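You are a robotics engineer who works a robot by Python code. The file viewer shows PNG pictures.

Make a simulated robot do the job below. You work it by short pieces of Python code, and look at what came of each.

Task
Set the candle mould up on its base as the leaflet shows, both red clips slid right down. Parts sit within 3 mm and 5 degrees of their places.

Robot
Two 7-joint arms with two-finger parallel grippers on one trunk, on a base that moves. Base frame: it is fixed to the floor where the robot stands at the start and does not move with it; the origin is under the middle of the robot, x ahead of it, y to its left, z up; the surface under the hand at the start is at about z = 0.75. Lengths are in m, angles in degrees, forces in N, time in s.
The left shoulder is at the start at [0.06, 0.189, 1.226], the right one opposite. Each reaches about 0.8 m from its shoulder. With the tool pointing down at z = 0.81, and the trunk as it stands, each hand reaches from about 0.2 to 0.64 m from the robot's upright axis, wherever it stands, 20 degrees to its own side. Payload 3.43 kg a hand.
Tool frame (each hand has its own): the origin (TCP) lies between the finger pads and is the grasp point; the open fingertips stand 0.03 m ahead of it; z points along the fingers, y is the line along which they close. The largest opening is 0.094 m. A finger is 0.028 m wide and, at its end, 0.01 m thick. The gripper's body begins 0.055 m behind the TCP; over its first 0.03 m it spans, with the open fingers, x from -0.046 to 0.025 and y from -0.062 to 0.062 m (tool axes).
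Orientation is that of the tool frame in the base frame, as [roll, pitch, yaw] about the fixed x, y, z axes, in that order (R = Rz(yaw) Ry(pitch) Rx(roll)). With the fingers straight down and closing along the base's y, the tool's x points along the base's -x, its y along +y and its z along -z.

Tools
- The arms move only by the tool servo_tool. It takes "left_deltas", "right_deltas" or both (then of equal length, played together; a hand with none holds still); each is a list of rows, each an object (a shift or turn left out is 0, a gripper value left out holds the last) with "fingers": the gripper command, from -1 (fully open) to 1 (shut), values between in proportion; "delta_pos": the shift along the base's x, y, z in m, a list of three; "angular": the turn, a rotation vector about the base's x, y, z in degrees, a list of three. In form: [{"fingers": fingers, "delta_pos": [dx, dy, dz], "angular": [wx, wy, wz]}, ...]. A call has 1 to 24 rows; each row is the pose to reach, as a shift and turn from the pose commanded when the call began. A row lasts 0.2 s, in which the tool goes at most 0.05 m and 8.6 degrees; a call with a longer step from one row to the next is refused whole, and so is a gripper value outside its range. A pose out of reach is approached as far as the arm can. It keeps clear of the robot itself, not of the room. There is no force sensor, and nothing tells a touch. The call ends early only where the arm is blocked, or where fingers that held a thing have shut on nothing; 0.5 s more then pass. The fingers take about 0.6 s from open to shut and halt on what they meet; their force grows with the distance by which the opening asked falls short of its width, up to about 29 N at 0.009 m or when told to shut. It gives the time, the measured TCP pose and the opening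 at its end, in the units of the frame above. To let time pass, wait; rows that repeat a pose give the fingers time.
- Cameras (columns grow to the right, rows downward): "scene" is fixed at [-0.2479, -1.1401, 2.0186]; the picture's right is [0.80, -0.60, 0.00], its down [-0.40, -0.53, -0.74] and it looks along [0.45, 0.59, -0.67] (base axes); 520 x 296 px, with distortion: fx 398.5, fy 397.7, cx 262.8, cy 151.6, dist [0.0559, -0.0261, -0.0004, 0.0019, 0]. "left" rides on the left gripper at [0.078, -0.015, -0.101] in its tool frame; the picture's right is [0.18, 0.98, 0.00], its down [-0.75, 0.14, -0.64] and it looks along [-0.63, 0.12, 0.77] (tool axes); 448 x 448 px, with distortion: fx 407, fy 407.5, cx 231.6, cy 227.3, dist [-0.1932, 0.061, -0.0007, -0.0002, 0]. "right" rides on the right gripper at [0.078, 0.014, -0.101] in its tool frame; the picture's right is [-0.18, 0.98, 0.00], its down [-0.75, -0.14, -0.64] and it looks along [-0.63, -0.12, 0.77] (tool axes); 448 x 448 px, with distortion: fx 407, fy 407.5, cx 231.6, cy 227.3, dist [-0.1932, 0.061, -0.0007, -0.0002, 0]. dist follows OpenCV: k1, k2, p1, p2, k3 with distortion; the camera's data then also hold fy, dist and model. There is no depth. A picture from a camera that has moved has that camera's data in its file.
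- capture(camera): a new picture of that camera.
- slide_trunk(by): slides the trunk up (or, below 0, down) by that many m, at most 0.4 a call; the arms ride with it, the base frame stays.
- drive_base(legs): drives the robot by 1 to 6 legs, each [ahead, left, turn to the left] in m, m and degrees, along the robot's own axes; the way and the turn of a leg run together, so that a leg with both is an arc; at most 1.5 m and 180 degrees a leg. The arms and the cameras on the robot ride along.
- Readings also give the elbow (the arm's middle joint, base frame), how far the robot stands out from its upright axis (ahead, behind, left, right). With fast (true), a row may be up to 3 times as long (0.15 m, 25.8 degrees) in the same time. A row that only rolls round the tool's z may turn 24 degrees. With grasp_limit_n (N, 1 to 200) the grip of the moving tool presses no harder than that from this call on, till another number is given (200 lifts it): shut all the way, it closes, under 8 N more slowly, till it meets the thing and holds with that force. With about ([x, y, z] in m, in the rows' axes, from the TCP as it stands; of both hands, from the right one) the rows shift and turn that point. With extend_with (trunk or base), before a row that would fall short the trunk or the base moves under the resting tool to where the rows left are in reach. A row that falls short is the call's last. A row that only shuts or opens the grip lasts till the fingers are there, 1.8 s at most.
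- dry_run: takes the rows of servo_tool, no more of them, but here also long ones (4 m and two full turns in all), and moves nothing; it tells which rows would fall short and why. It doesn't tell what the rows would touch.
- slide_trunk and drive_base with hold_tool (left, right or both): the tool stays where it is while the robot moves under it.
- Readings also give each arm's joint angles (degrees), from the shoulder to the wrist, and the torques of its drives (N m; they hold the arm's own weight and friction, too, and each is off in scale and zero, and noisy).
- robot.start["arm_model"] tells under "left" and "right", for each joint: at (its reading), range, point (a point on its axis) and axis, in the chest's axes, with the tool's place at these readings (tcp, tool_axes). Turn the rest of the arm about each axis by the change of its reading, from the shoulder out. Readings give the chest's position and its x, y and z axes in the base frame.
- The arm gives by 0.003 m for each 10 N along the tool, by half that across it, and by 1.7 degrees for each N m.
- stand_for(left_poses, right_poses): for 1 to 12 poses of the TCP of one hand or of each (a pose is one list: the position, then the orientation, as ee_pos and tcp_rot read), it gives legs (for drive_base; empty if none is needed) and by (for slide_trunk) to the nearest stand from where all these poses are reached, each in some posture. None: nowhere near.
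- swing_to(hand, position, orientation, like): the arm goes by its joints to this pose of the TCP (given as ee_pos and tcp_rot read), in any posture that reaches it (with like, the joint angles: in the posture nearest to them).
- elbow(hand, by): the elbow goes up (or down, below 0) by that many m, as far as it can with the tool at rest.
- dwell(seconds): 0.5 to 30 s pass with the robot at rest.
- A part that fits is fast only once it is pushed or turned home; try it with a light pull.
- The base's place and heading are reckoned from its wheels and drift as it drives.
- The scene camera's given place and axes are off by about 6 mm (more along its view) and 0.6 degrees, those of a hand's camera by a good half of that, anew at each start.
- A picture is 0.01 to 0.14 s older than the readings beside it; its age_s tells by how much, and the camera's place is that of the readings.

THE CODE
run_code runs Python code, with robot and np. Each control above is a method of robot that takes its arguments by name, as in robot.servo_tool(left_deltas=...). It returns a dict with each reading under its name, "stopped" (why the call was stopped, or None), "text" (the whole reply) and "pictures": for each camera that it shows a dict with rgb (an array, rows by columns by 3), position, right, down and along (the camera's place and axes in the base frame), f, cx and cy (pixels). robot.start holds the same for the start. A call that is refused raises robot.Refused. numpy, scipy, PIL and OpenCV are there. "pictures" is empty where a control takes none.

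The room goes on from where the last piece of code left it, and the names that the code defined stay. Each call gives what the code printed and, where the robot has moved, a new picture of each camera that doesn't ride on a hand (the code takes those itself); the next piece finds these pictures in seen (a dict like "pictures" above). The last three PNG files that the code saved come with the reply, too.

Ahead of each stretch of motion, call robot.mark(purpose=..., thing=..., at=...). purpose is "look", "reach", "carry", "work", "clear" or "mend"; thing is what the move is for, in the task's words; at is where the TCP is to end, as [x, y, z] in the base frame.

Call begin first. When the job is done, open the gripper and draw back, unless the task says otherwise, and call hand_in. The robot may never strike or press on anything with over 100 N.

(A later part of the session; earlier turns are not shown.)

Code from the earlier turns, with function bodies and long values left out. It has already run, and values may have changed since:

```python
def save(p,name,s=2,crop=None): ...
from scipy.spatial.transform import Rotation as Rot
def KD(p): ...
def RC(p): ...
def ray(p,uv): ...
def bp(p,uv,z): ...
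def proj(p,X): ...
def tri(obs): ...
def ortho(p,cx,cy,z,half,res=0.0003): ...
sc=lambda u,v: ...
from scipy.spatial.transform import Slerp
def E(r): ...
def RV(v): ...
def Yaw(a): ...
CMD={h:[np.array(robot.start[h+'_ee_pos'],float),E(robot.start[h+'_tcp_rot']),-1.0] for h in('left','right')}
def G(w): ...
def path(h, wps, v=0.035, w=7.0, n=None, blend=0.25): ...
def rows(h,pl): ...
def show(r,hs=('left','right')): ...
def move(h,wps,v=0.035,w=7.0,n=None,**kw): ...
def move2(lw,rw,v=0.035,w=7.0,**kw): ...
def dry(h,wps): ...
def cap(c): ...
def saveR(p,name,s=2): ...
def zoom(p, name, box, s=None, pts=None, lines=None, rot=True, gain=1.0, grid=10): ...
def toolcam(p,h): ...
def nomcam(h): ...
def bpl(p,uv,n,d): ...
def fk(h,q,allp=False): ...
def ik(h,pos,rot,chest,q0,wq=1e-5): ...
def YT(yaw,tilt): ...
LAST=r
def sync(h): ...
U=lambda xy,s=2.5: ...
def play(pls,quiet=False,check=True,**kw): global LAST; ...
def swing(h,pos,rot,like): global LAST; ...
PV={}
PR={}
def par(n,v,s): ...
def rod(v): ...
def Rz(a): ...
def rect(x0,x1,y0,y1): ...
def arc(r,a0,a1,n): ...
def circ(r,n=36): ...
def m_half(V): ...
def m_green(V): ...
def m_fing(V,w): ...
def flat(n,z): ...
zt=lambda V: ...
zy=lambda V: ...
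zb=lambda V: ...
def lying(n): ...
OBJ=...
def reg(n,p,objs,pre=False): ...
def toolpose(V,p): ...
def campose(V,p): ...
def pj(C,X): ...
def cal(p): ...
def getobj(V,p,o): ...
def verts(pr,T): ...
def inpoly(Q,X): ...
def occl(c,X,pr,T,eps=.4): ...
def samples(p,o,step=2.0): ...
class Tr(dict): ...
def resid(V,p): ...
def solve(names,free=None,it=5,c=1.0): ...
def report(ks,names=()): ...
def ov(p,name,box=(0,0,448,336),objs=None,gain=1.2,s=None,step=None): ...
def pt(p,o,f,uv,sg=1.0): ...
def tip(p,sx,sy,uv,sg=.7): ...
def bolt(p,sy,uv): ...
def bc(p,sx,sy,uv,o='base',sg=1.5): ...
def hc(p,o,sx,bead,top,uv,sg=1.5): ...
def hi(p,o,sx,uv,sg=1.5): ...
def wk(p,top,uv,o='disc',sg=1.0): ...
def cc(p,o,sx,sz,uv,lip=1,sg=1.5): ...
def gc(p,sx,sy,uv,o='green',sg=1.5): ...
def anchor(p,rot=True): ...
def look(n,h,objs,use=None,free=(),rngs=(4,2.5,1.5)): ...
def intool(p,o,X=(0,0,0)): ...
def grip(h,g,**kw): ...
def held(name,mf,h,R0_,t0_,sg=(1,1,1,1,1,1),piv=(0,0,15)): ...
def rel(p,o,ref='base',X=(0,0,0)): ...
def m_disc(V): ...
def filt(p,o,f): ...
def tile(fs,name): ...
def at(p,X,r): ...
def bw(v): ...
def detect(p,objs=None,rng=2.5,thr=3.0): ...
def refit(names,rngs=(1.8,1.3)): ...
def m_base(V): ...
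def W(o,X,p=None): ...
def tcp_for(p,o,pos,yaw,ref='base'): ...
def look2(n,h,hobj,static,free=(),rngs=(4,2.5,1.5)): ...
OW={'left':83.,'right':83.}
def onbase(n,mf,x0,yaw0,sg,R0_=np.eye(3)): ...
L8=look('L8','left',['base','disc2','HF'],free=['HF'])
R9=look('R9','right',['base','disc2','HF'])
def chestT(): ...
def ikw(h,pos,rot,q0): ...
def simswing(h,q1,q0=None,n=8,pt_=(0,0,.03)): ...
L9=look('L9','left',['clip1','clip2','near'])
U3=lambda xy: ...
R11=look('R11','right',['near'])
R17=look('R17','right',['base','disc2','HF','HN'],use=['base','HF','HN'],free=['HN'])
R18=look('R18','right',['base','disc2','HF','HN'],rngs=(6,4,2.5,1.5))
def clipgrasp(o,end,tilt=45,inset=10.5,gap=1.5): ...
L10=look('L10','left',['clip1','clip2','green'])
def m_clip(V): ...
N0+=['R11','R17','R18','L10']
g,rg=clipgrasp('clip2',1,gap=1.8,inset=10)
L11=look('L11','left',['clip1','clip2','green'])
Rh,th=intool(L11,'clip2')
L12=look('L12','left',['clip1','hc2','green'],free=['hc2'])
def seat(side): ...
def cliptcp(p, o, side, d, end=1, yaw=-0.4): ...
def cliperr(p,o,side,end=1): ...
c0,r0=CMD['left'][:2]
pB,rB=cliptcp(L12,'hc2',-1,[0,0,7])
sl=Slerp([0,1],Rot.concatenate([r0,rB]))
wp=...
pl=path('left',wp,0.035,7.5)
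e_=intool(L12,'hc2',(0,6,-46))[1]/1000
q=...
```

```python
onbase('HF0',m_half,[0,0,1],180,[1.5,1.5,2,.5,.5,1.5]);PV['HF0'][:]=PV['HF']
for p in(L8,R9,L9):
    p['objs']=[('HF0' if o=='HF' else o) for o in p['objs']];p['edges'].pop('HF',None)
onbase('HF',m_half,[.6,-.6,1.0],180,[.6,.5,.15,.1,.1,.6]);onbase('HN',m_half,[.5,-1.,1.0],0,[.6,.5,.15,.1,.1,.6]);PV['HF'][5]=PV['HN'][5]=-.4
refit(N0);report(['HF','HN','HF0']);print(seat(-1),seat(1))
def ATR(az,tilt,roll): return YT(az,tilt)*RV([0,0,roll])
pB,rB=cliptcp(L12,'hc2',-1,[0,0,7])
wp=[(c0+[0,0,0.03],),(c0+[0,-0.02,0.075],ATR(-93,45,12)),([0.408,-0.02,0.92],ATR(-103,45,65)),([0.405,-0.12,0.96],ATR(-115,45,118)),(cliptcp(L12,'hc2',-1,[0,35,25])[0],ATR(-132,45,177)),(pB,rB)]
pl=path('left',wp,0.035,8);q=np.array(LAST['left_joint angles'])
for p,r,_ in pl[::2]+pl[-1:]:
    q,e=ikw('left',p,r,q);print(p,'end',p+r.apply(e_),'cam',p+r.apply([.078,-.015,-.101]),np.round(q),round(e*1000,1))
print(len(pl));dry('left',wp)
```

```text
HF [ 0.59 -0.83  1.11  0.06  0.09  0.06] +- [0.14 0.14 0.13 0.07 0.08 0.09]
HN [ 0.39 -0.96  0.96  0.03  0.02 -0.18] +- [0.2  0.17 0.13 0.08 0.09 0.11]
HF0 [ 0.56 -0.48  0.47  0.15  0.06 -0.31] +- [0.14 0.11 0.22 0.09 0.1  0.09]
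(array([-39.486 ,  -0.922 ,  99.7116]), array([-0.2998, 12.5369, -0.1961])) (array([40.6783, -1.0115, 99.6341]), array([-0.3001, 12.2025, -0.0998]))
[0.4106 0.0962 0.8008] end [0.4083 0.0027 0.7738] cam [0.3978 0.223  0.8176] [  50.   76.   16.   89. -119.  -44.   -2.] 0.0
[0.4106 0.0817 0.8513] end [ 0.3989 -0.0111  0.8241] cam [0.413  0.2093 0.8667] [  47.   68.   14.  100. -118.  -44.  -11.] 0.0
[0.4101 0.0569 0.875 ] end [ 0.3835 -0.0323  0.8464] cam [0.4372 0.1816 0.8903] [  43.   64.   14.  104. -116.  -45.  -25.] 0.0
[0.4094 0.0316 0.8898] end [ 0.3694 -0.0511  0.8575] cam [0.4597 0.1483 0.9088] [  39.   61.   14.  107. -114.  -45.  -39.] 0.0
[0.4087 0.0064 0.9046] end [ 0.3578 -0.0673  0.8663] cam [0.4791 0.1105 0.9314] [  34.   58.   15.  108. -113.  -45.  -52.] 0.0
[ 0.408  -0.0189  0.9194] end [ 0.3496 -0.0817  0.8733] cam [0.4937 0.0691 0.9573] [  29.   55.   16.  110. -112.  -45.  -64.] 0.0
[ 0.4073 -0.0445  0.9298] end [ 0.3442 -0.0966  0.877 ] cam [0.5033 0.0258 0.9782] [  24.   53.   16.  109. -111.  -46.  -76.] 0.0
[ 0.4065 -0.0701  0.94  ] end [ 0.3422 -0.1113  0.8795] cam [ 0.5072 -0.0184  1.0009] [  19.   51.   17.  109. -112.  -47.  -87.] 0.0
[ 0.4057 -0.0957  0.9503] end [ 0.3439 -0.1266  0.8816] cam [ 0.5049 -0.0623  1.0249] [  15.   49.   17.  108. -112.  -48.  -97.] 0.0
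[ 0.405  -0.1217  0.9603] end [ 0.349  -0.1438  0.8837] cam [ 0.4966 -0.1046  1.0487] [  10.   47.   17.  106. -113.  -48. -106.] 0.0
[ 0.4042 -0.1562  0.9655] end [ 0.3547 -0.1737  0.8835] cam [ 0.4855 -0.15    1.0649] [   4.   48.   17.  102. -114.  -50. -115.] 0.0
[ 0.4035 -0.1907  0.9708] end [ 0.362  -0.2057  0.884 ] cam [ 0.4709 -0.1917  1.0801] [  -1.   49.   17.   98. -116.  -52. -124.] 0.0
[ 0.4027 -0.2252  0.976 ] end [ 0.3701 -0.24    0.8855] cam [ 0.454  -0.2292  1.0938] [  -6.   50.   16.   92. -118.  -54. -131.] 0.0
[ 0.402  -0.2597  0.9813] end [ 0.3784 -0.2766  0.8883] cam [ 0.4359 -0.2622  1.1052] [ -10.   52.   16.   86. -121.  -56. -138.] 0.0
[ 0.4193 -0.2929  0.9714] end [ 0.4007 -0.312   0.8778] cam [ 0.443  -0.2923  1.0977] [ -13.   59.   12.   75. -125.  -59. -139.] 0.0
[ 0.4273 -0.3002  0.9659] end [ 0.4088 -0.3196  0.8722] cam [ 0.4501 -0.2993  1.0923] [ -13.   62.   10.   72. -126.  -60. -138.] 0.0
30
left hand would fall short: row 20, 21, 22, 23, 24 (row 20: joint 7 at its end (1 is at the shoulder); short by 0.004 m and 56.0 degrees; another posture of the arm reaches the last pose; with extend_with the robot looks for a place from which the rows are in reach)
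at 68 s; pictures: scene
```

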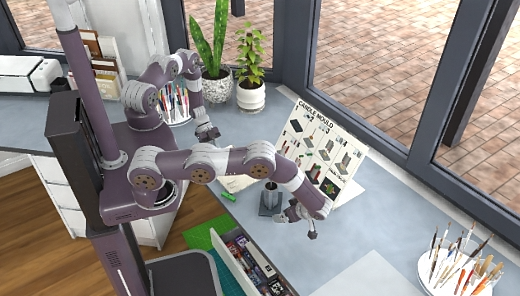

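```python
def rows(h,pl):
    p0,r0,_=CMD[h];out=[];last=np.zeros(3)
    for p,r,g in pl:
        v=(r*r0.inv()).as_rotvec(degrees=True);n=np.linalg.norm(v)
        if n>1 and np.linalg.norm(v*(1-360/n)-last)<np.linalg.norm(v-last): v=v*(1-360/n)
        last=v;out.append(dict(fingers=g,delta_pos=[float(x) for x in p-p0],angular=[float(x) for x in v]))
    return out
robot.mark(purpose='carry',thing='first red clip',at=[float(a) for a in pB])
move('left',wp,v=0.035,w=8)
def look2(n,h,hobj,static,free=(),rngs=(4,2.5,1.5),use=None):
    o='right' if h=='left' else 'left'
    p=reg(n+h[0],cap(h),static+[hobj]);q=reg(n+o[0],cap(o),static+[hobj,'of_'+h]);q['mate']=p
    st=[s for s in static if s!='disc2'];q['use']=p['use']=st+[hobj]
    for rng in rngs:
        detect(p,st,rng=rng);detect(p,[hobj],rng=min(rng,2));detect(q,st,rng=rng);solve([p['n'],q['n']],free=['v_']+list(free),it=3)
    return p,q
def both(p,q,hobj,free=(),rngs=(2.5,1.5)):
    for rng in rngs:
        detect(p,rng=rng);detect(q,rng=rng);ks=solve([p['n'],q['n']],free=['v_',hobj]+list(free),it=3)
    report(ks,[p['n'],q['n']])
MO=['base','disc2','HF','HN']
A,B=look2('c1','left','hc2',MO);cliperr(A,'hc2',-1)
ov(A,'a.png');ov(B,'b.png',(130,130,300,300))
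```

```text
t 75.1 stopped None chest [-0.0002, -0.0875, 1.2199]
left [0.4282, -0.3001, 0.9646] [179.7, -44.9, -133.0] w 0.0188 err mm [ 0.9  0.1 -1.3] deg [-0.07 -0.25  0.09]
   q [-13.0, 56.6, 22.1, 64.7, -126.8, -60.7, -137.4] tau [-0.73, -17.64, -9.04, -3.28, 0.63, -0.65, -0.15]
low end [ 1.52 -0.84  5.17] top end [ 1.28 -0.58 96.91] yaw -0.29
at 75 s; pictures: scene, a.png, b.png
```

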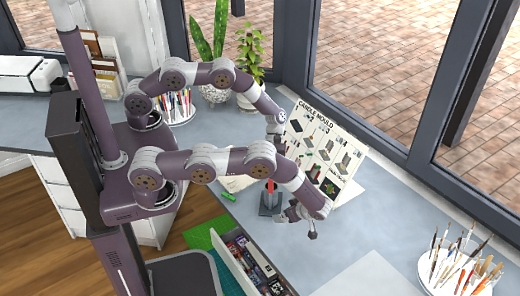

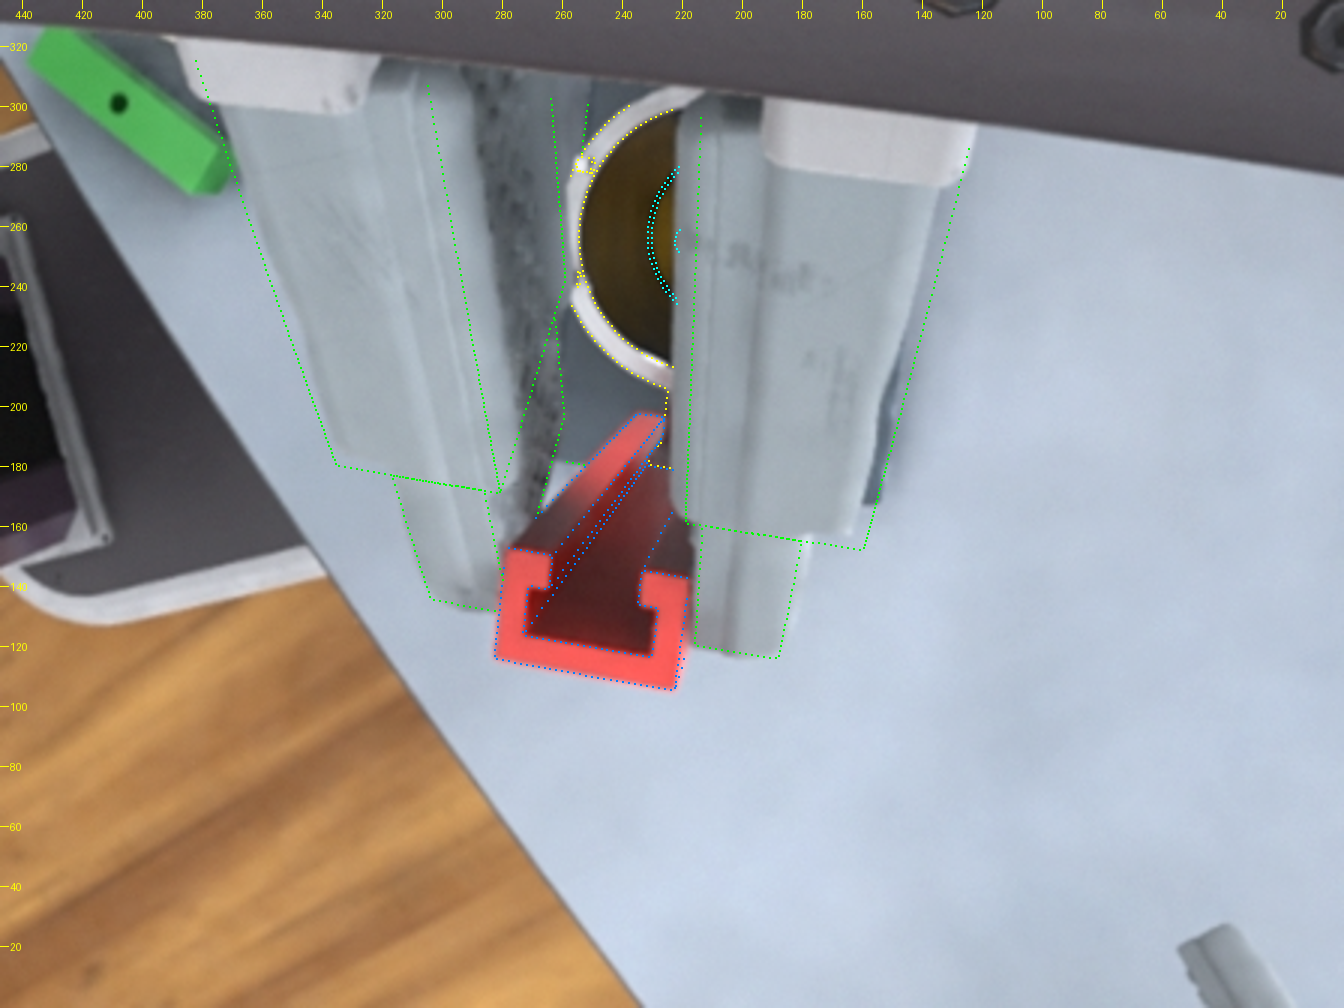

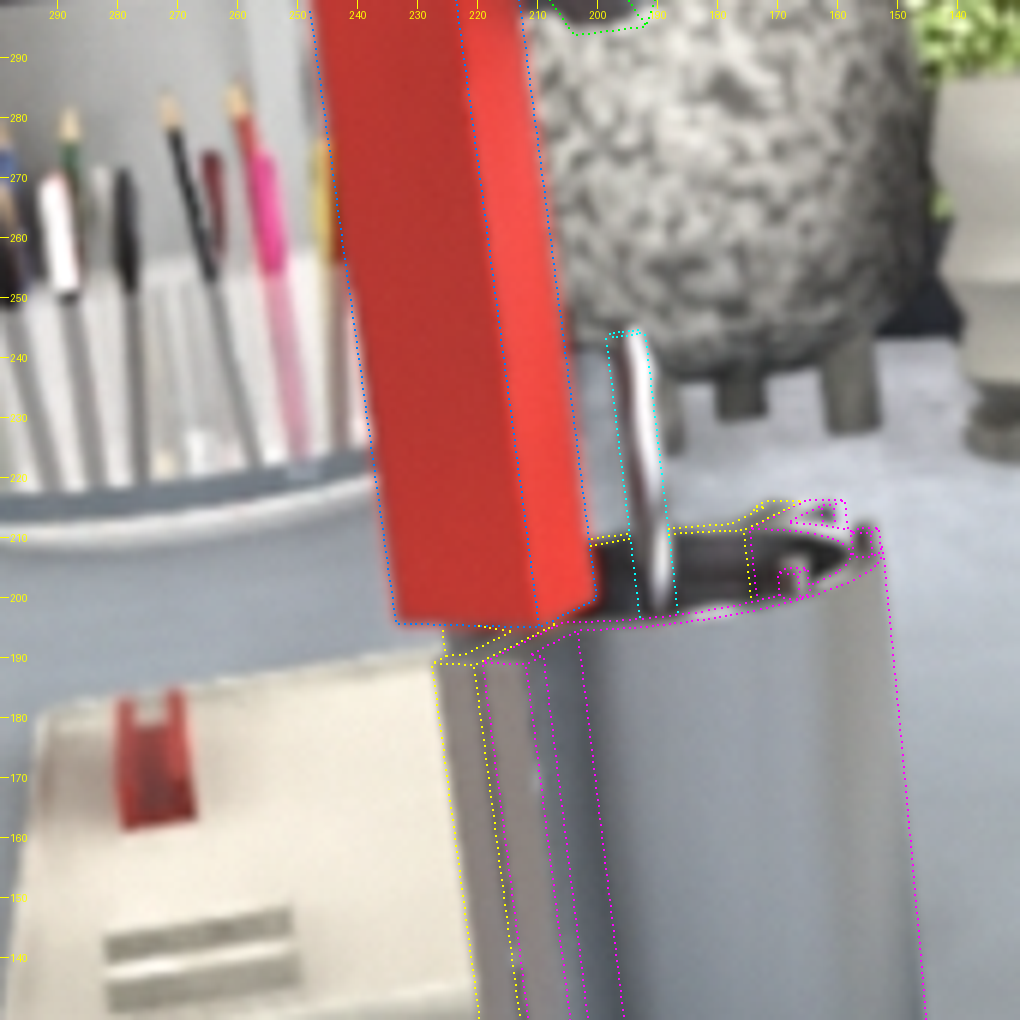

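```python
def m_fing(V,w):
    a,z,d,t,t2,z2=V['fing'];o=[]
    for s in(1,-1):
        o+=[(rect(-a,a,w/2+.3,w/2+d+t+.3)*s,z2,z),(rect(-a,a,w/2,w/2+d+t2-1.5)*s,-55,z2),(rect(a-5,a,w/2-2,w/2)*[1,1] if s>0 else rect(a-5,a,-w/2,-w/2+2),-55,z2),(rect(-a,-a+5,w/2-2,w/2) if s>0 else rect(-a,-a+5,-w/2,-w/2+2),-55,z2)]
    return o
both(A,B,'hc2');cliperr(A,'hc2',-1)
ov(A,'a.png',(200,160,290,310),gain=1.3);ov(B,'b.png',(180,160,260,240));zoom(A,'c.png',(205,165,265,225),gain=1.6)
```

```text
hc2 [-0.6  -0.09 -0.56  0.11  0.07  0.34] +- [0.13 0.05 0.26 0.18 0.1  0.18]
v_c1l [ 0.18  0.42 -0.52  0.06  0.09 -0.12] +- [0.16 0.22 0.36 0.1  0.08 0.11]
v_c1r [ 0.44 -0.15 -0.43 -0.08  0.13 -0.03] +- [0.21 0.33 0.32 0.08 0.05 0.08]
c1l pts [] edges 215 0.25
c1r pts [] edges 749 0.27
low end [ 1.76 -0.74  4.96] top end [ 1.42 -0.56 96.7 ] yaw -0.7
at 75 s; pictures: a.png, b.png, c.png
```

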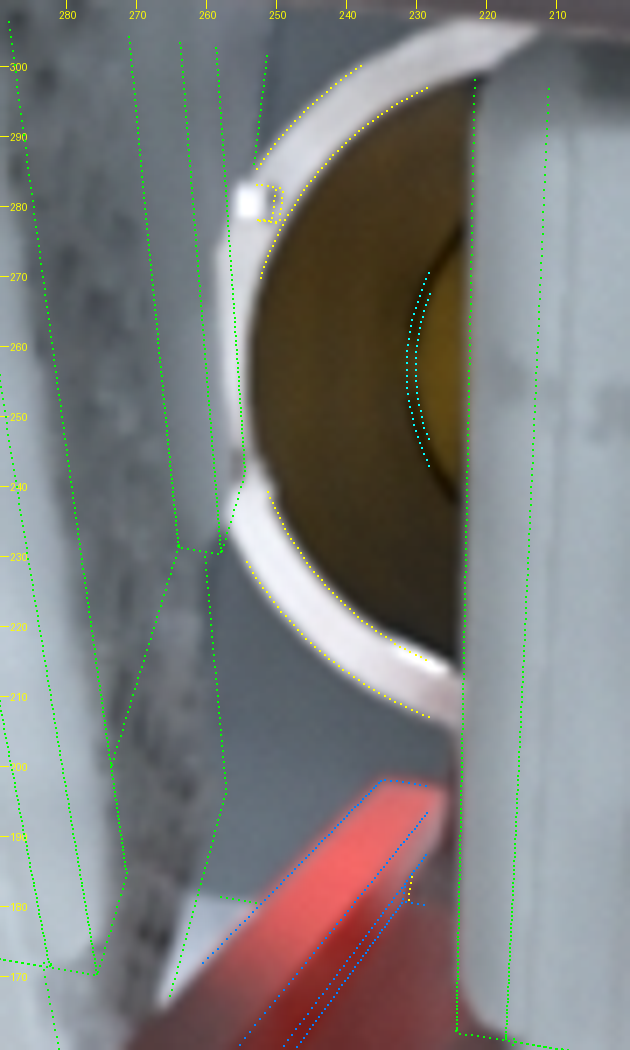

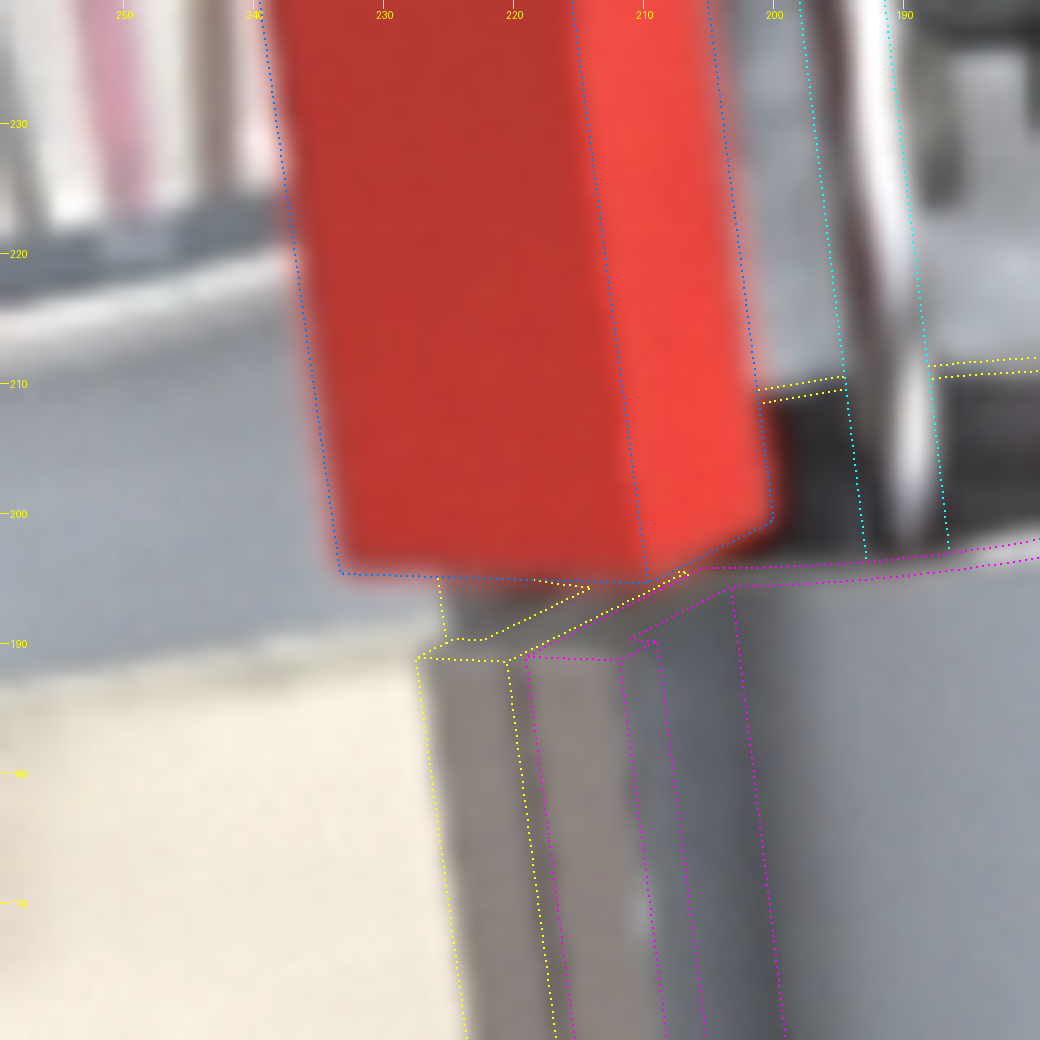

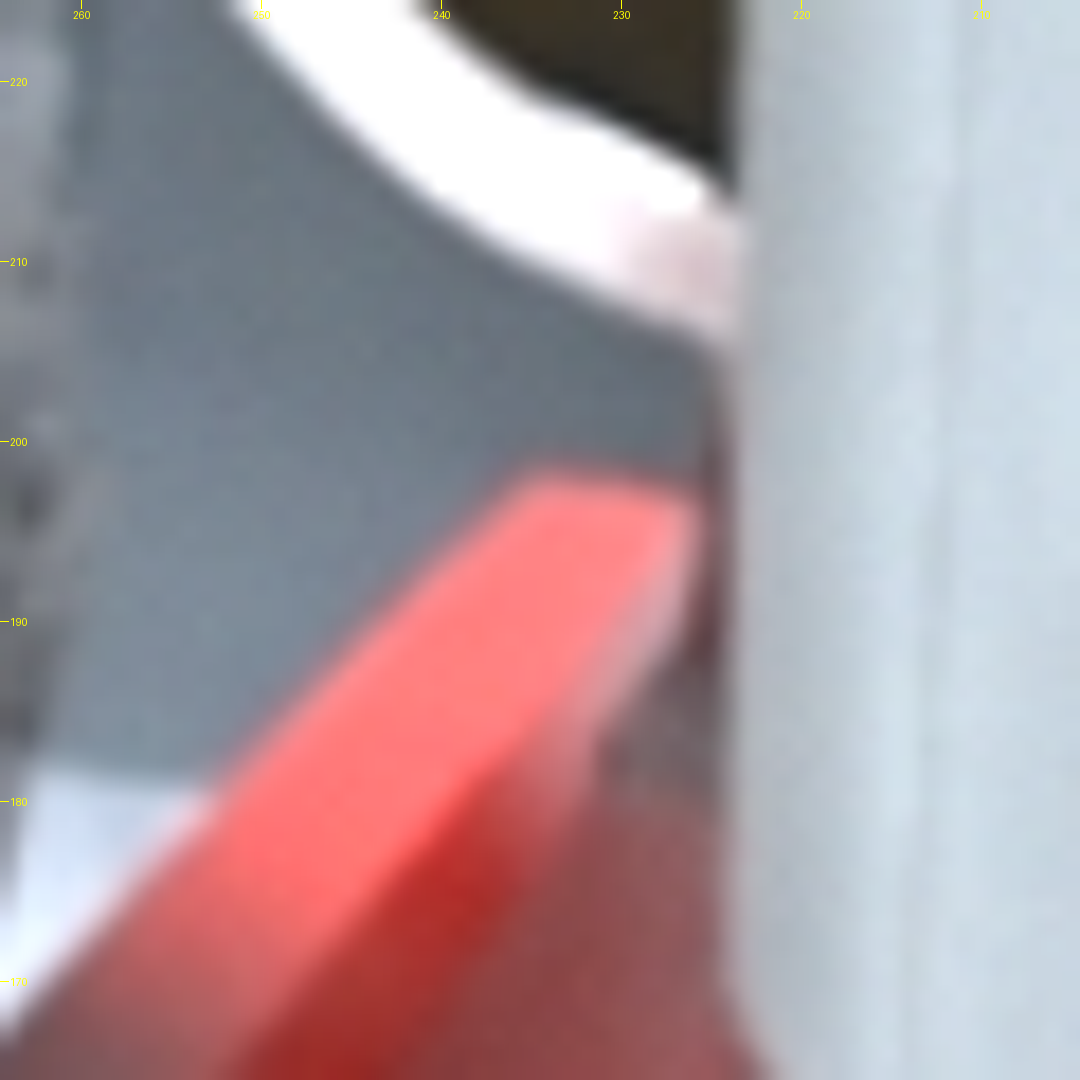

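```python
anchor(A)
lo=cliperr(A,'hc2',-1)
move('left',[(CMD['left'][0]+bw(np.array([0,0,2.2])-lo),)],n=2)
A,B=look2('c2','left','hc2',MO);cliperr(A,'hc2',-1);both(A,B,'hc2');lo=cliperr(A,'hc2',-1)
ov(A,'a.png',(200,160,290,310),gain=1.3);ov(B,'b.png',(180,160,260,240));zoom(A,'c.png',(205,165,265,225),gain=1.6)
```

```text
anchor left true-cmd mm [ 1.34  0.6  -2.12] deg [ 0.02 -0.12 -0.03]
low end [ 1.76 -0.74  4.96] top end [ 1.42 -0.56 96.7 ] yaw -0.7
t 75.7 stopped None chest [-0.0002, -0.0876, 1.2199]
left [0.4268, -0.3012, 0.9629] [179.6, -44.8, -132.9] w 0.0188 err mm [-0.1 -0.8  1.9] deg [ 0.03 -0.15  0.15]
   q [-13.2, 56.8, 22.2, 64.6, -126.6, -60.5, -137.4] tau [-1.08, -17.67, -9.01, -3.41, 0.59, -0.68, -0.1]
low end [ 0.25 -0.37  2.7 ] top end [-0.22 -0.29 94.44] yaw -0.63
hc2 [-0.63 -0.08 -0.52  0.17  0.03  0.34] +- [0.13 0.05 0.26 0.18 0.1  0.18]
v_c2l [ 0.21  0.85 -1.27  0.08  0.06 -0.18] +- [0.16 0.22 0.35 0.1  0.07 0.1 ]
v_c2r [ 0.41 -0.18  0.15 -0.16  0.12 -0.04] +- [0.21 0.32 0.3  0.08 0.04 0.08]
c2l pts [] edges 217 0.28
c2r pts [] edges 769 0.27
low end [ 0.29 -0.41  2.72] top end [-0.24 -0.22 94.46] yaw -0.63
at 76 s; pictures: scene, a.png, b.png, c.png
```

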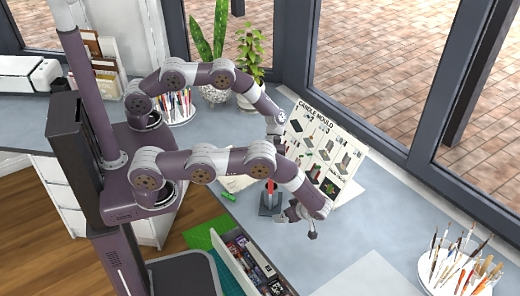

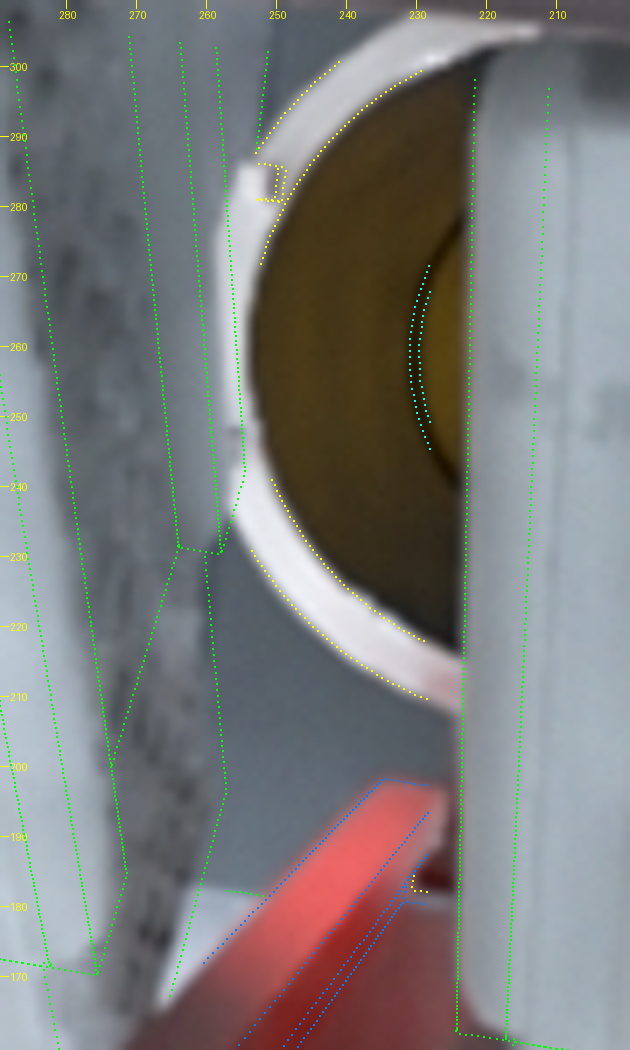

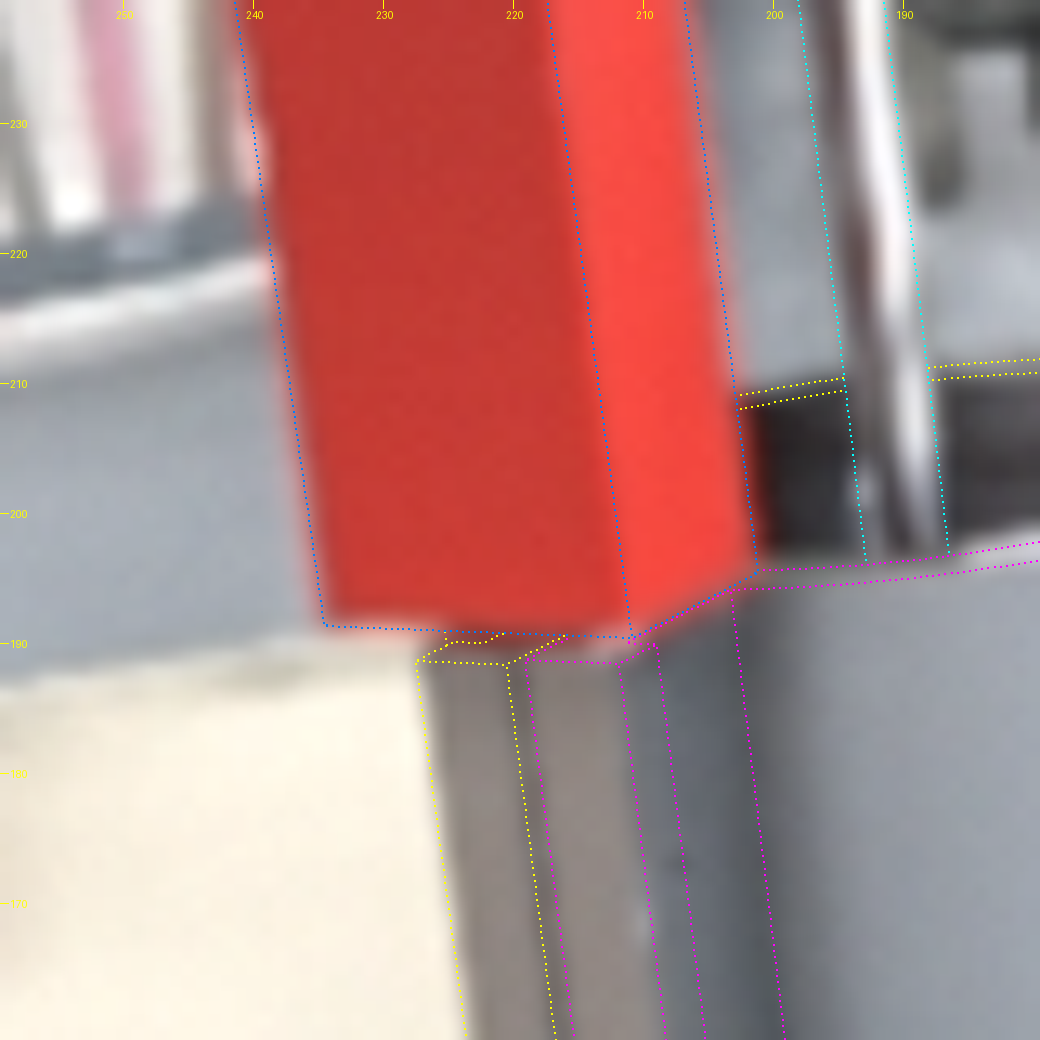

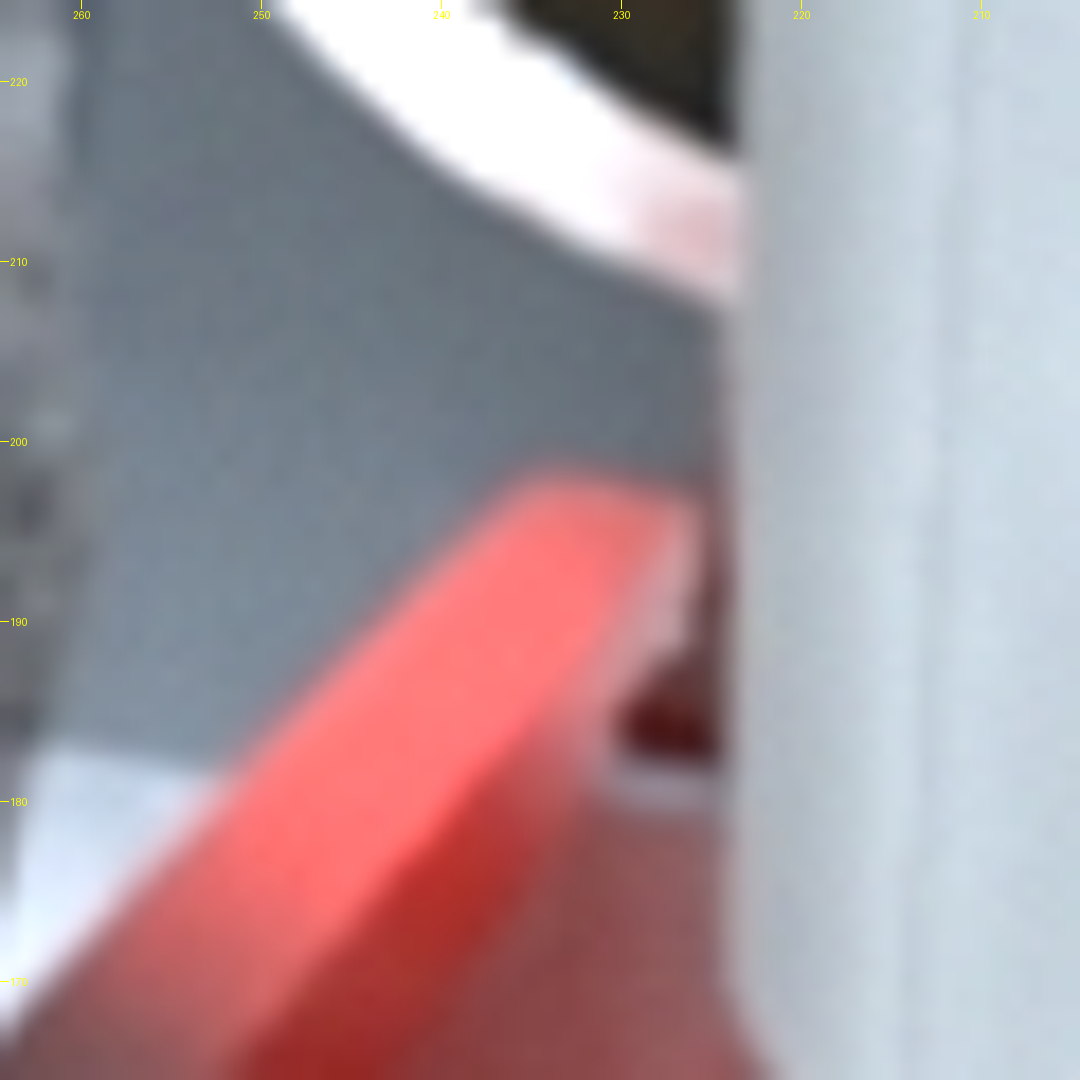

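```python
anchor(A);c0=CMD['left'][0]
robot.mark(purpose='work',thing='first red clip',at=[float(a) for a in c0+[0,0,-0.06]])
move('left',[(c0+bw([-0.1,0.3,-1.7]),),(c0+bw([-0.1,0.3,-6.2]),)],n=4)
A,B=look2('c3','left','hc2',MO);cliperr(A,'hc2',-1);both(A,B,'hc2');lo=cliperr(A,'hc2',-1)
ov(B,'b.png',(180,160,260,240));zoom(A,'c.png',(205,165,265,225),gain=1.6)
```

```text
anchor left true-cmd mm [ 0.38 -0.19  0.61] deg [ 0.09 -0.02  0.02]
t 76.8 stopped None chest [-0.0001, -0.0876, 1.2199]
left [0.4257, -0.3002, 0.9558] [179.5, -44.8, -132.7] w 0.0188 err mm [-1.2  0.3  0.4] deg [-0.01 -0.08  0.26]
   q [-13.3, 57.8, 22.3, 64.0, -126.4, -60.2, -137.7] tau [-1.19, -17.82, -8.93, -3.29, 0.65, -0.69, -0.14]
low end [-0.26 -0.31 -4.64] top end [-0.8  -0.16 87.1 ] yaw -0.49
hc2 [-0.57 -0.11 -0.64  0.19  0.02  0.36] +- [0.13 0.05 0.26 0.18 0.1  0.18]
v_c3l [ 0.43 -0.33 -0.76  0.05  0.12 -0.19] +- [0.16 0.21 0.35 0.1  0.08 0.1 ]
v_c3r [ 0.37 -0.16 -0.01 -0.13  0.11 -0.07] +- [0.21 0.33 0.35 0.08 0.05 0.08]
c3l pts [] edges 220 0.27
c3r pts [] edges 751 0.27
low end [-0.16 -0.43 -3.92] top end [-0.72 -0.28 87.82] yaw -0.58
at 77 s; pictures: scene, b.png, c.png
```

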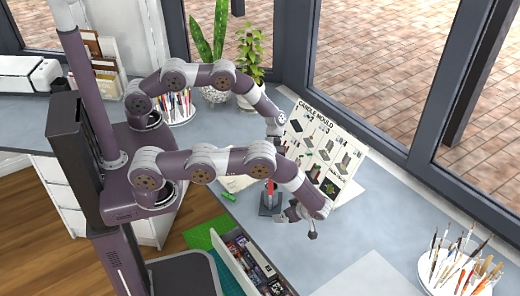

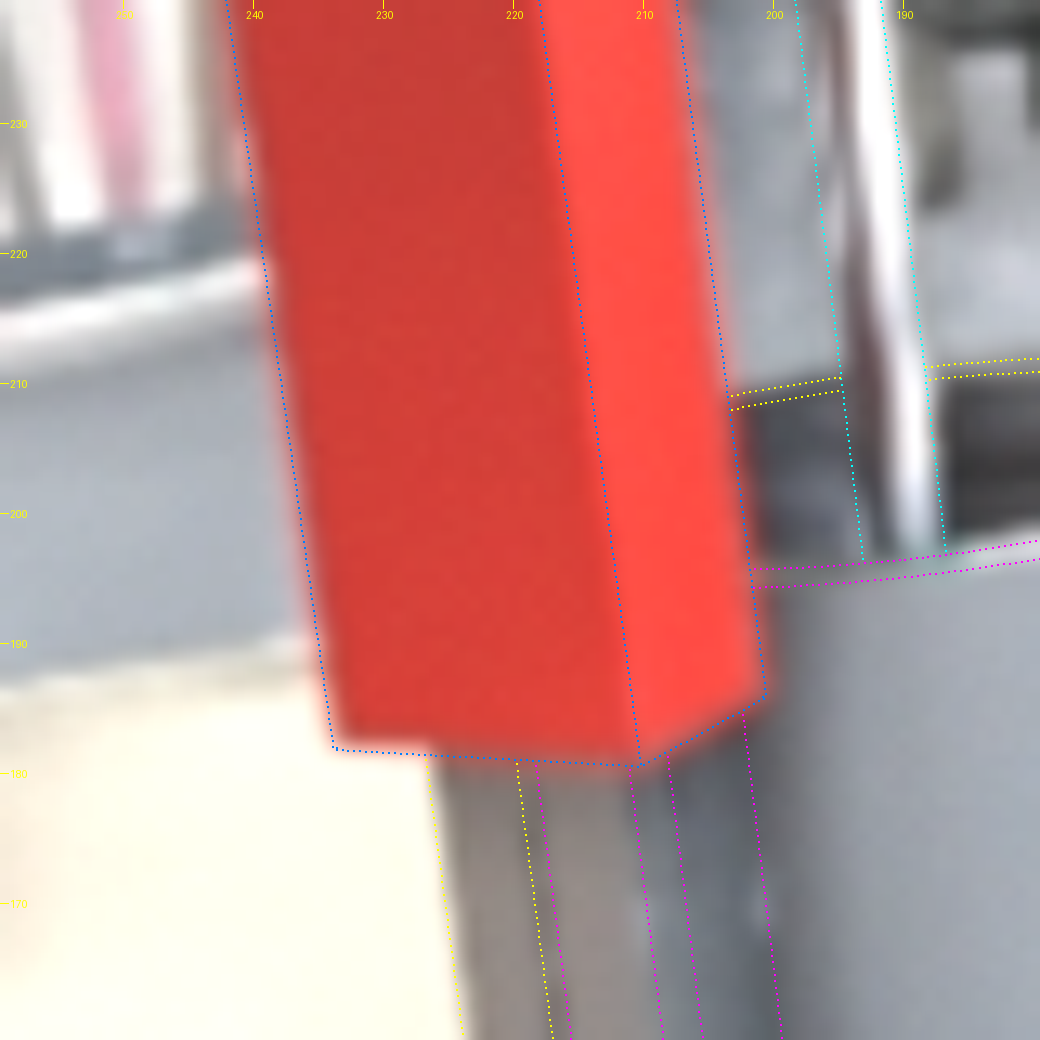

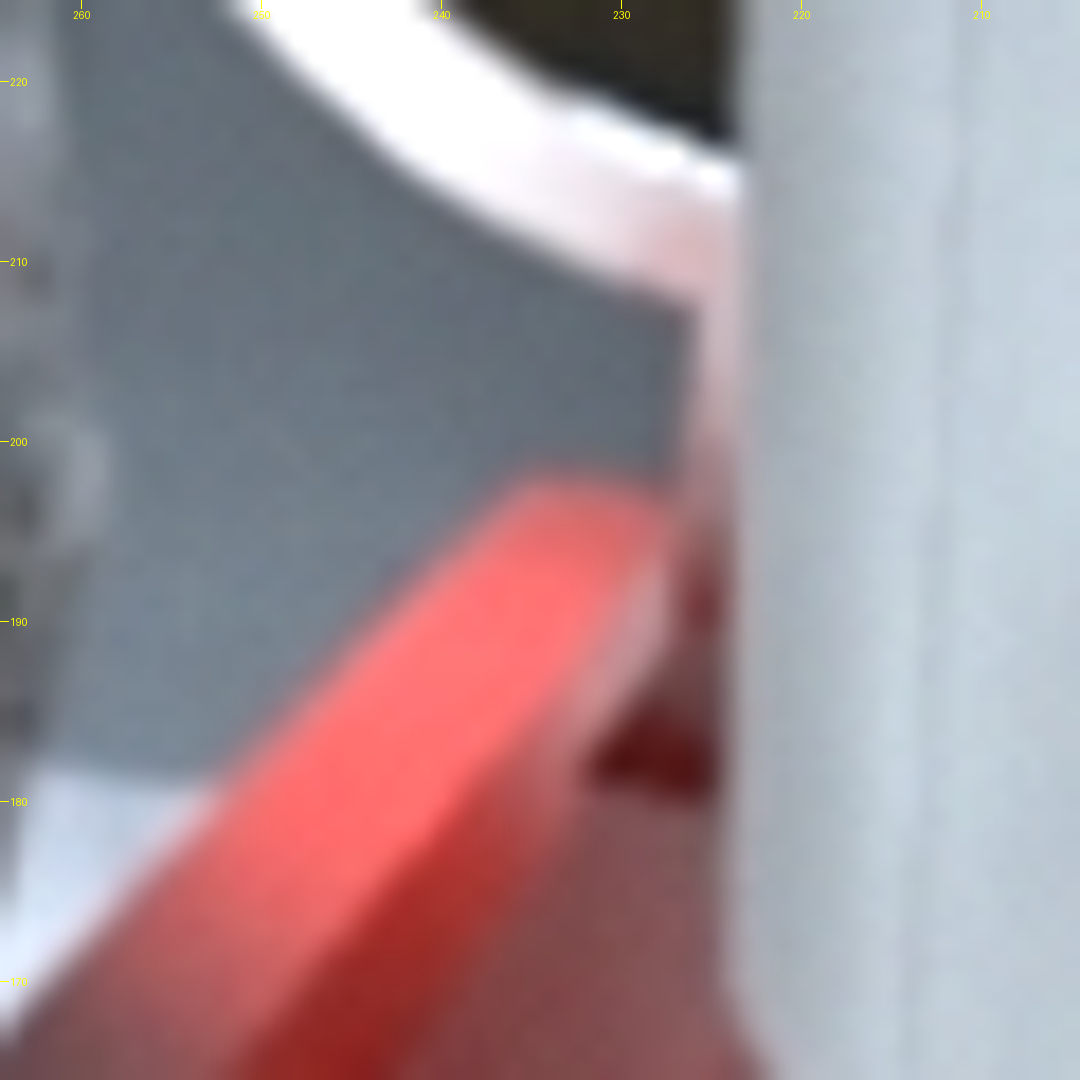

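```python
anchor(A);c0,r0=CMD['left'][:2]
def loc(X): Rb,tb=OBJ['base'][1](PV,None);return Rb.T@(np.array(X)*1000-tb)
cz=loc(c0+r0.apply([-.014,0,.030]));print(cz)
dz=cz[2]-(seat(-1)[0][2]+2.5)
p1,r1=cliptcp(A,'hc2',-1,[0,-0.1,-15],yaw=-0.2);p2,_=cliptcp(A,'hc2',-1,[0,-0.1,lo[2]-dz],yaw=-0.2)
move('left',[(p1,r1),(p2,)],v=0.009)
A,B=look2('c4','left','hc2',MO);both(A,B,'hc2');lo=cliperr(A,'hc2',-1)
ov(B,'b.png',(90,0,300,300));ov(A,'a.png')
```

```text
anchor left true-cmd mm [-0.06 -0.52 -0.56] deg [0.03 0.02 0.05]
[-24.6538  -1.1509 158.0635]
t 78.9 stopped None chest [-0.0001, -0.0876, 1.2199]
left [0.4251, -0.3007, 0.8997] [179.5, -44.9, -132.8] w 0.0188 err mm [-2.  -0.5  0.9] deg [ 0.08 -0.34 -0.27]
   q [-13.2, 66.9, 22.1, 57.6, -125.2, -58.8, -140.2] tau [-0.84, -18.08, -8.74, -2.89, 0.55, -0.69, -0.14]
hc2 [-0.48 -0.17 -0.86  0.43  0.01  0.34] +- [0.13 0.05 0.26 0.2  0.15 0.19]
v_c4l [ 0.93  0.27 -0.76  0.34  0.29  0.  ] +- [0.11 0.09 0.33 0.07 0.06 0.09]
v_c4r [ 0.4   0.14 -0.24 -0.11  0.11 -0.1 ] +- [0.24 0.33 0.35 0.08 0.05 0.08]
c4l pts [] edges 265 0.26
c4r pts [] edges 598 0.19
low end [  0.63   0.03 -59.83] top end [ 0.05 -0.11 31.91] yaw -0.31
at 79 s; pictures: scene, b.png, a.png
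```

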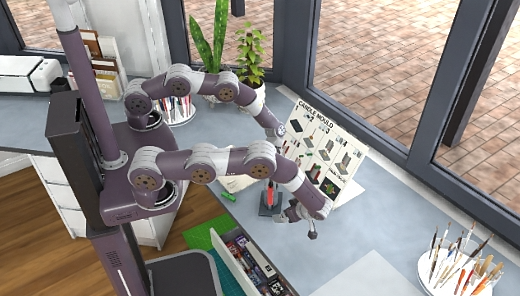

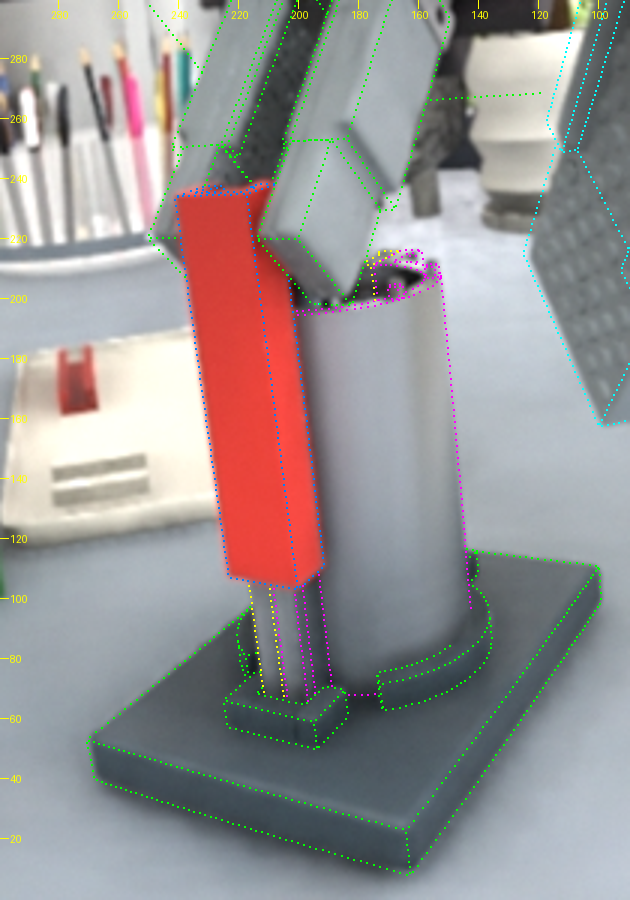

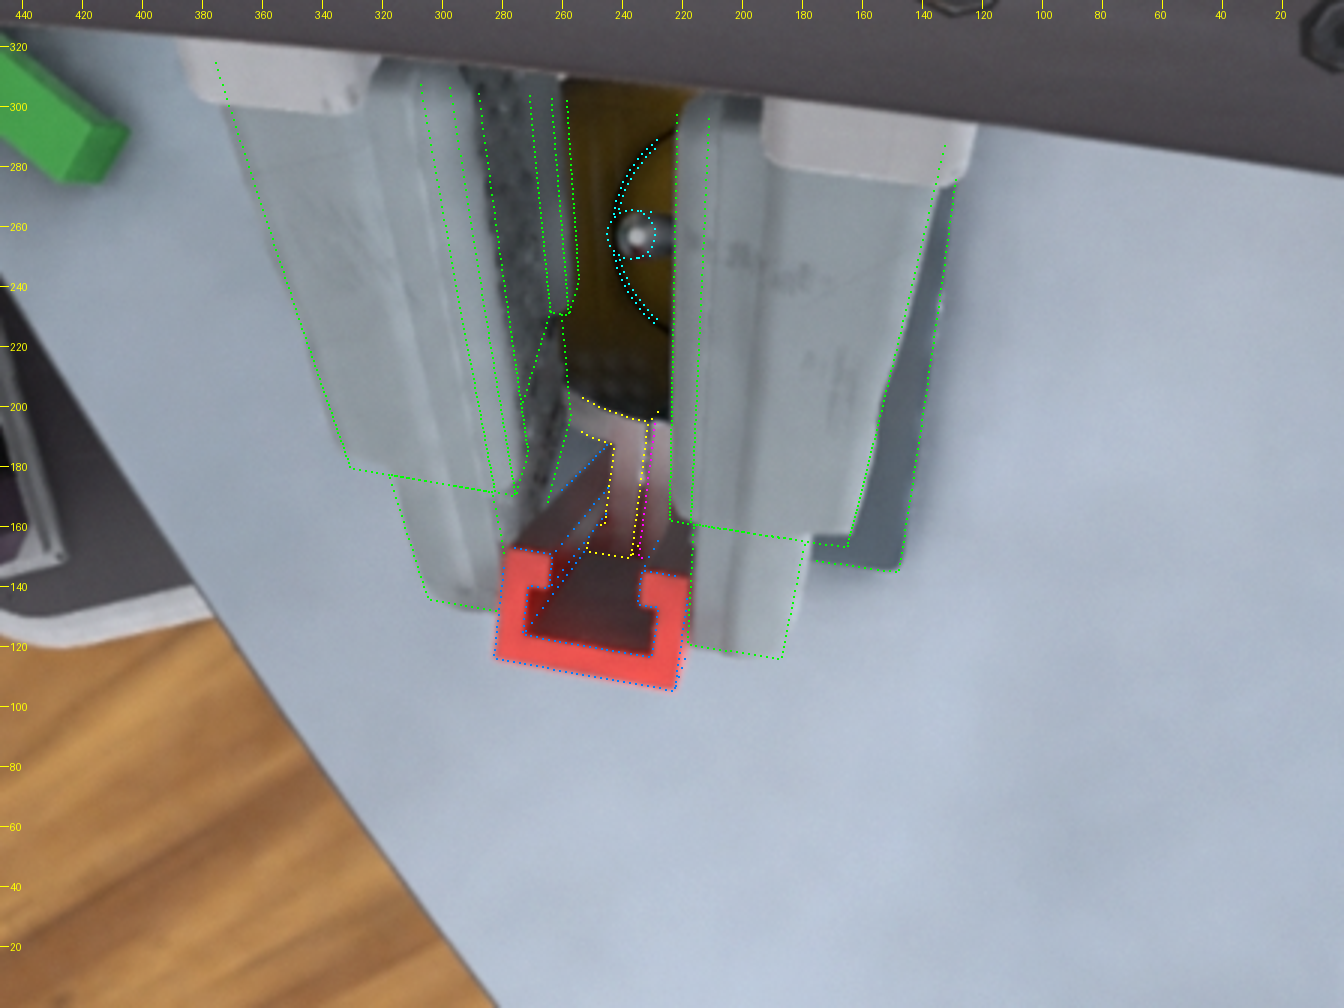

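```python
anchor(A)
grip('left',G(0.026));OW['left']=26.
onbase('CB',m_clip,[-45.3,-0.9,53.6],-90,[1,1,10,.4,.4,2])
B=reg('c5r',cap('right'),MO+['CB']);detect(B,['base','HF'],rng=3);solve(['c5r'],free=['v_'])
ov(B,'b.png',(90,0,300,300));saveR(cap('left'),'a.png',2)
```

```text
anchor left true-cmd mm [ 0.04 -0.1  -0.12] deg [ 0.43 -0.06 -0.29]
t 79.5 stopped None chest [-0.0001, -0.0876, 1.2199]
left [0.4251, -0.3, 0.8996] [179.6, -44.8, -133.0] w 0.0258 err mm [-2.1  0.3  0.9] deg [-0.33 -0.4  -0.11]
   q [-13.2, 66.7, 22.3, 57.9, -125.1, -58.5, -140.4] tau [-1.01, -17.45, -8.99, -3.3, 0.47, -0.76, -0.09]
at 80 s; pictures: scene, b.png, a.png
```

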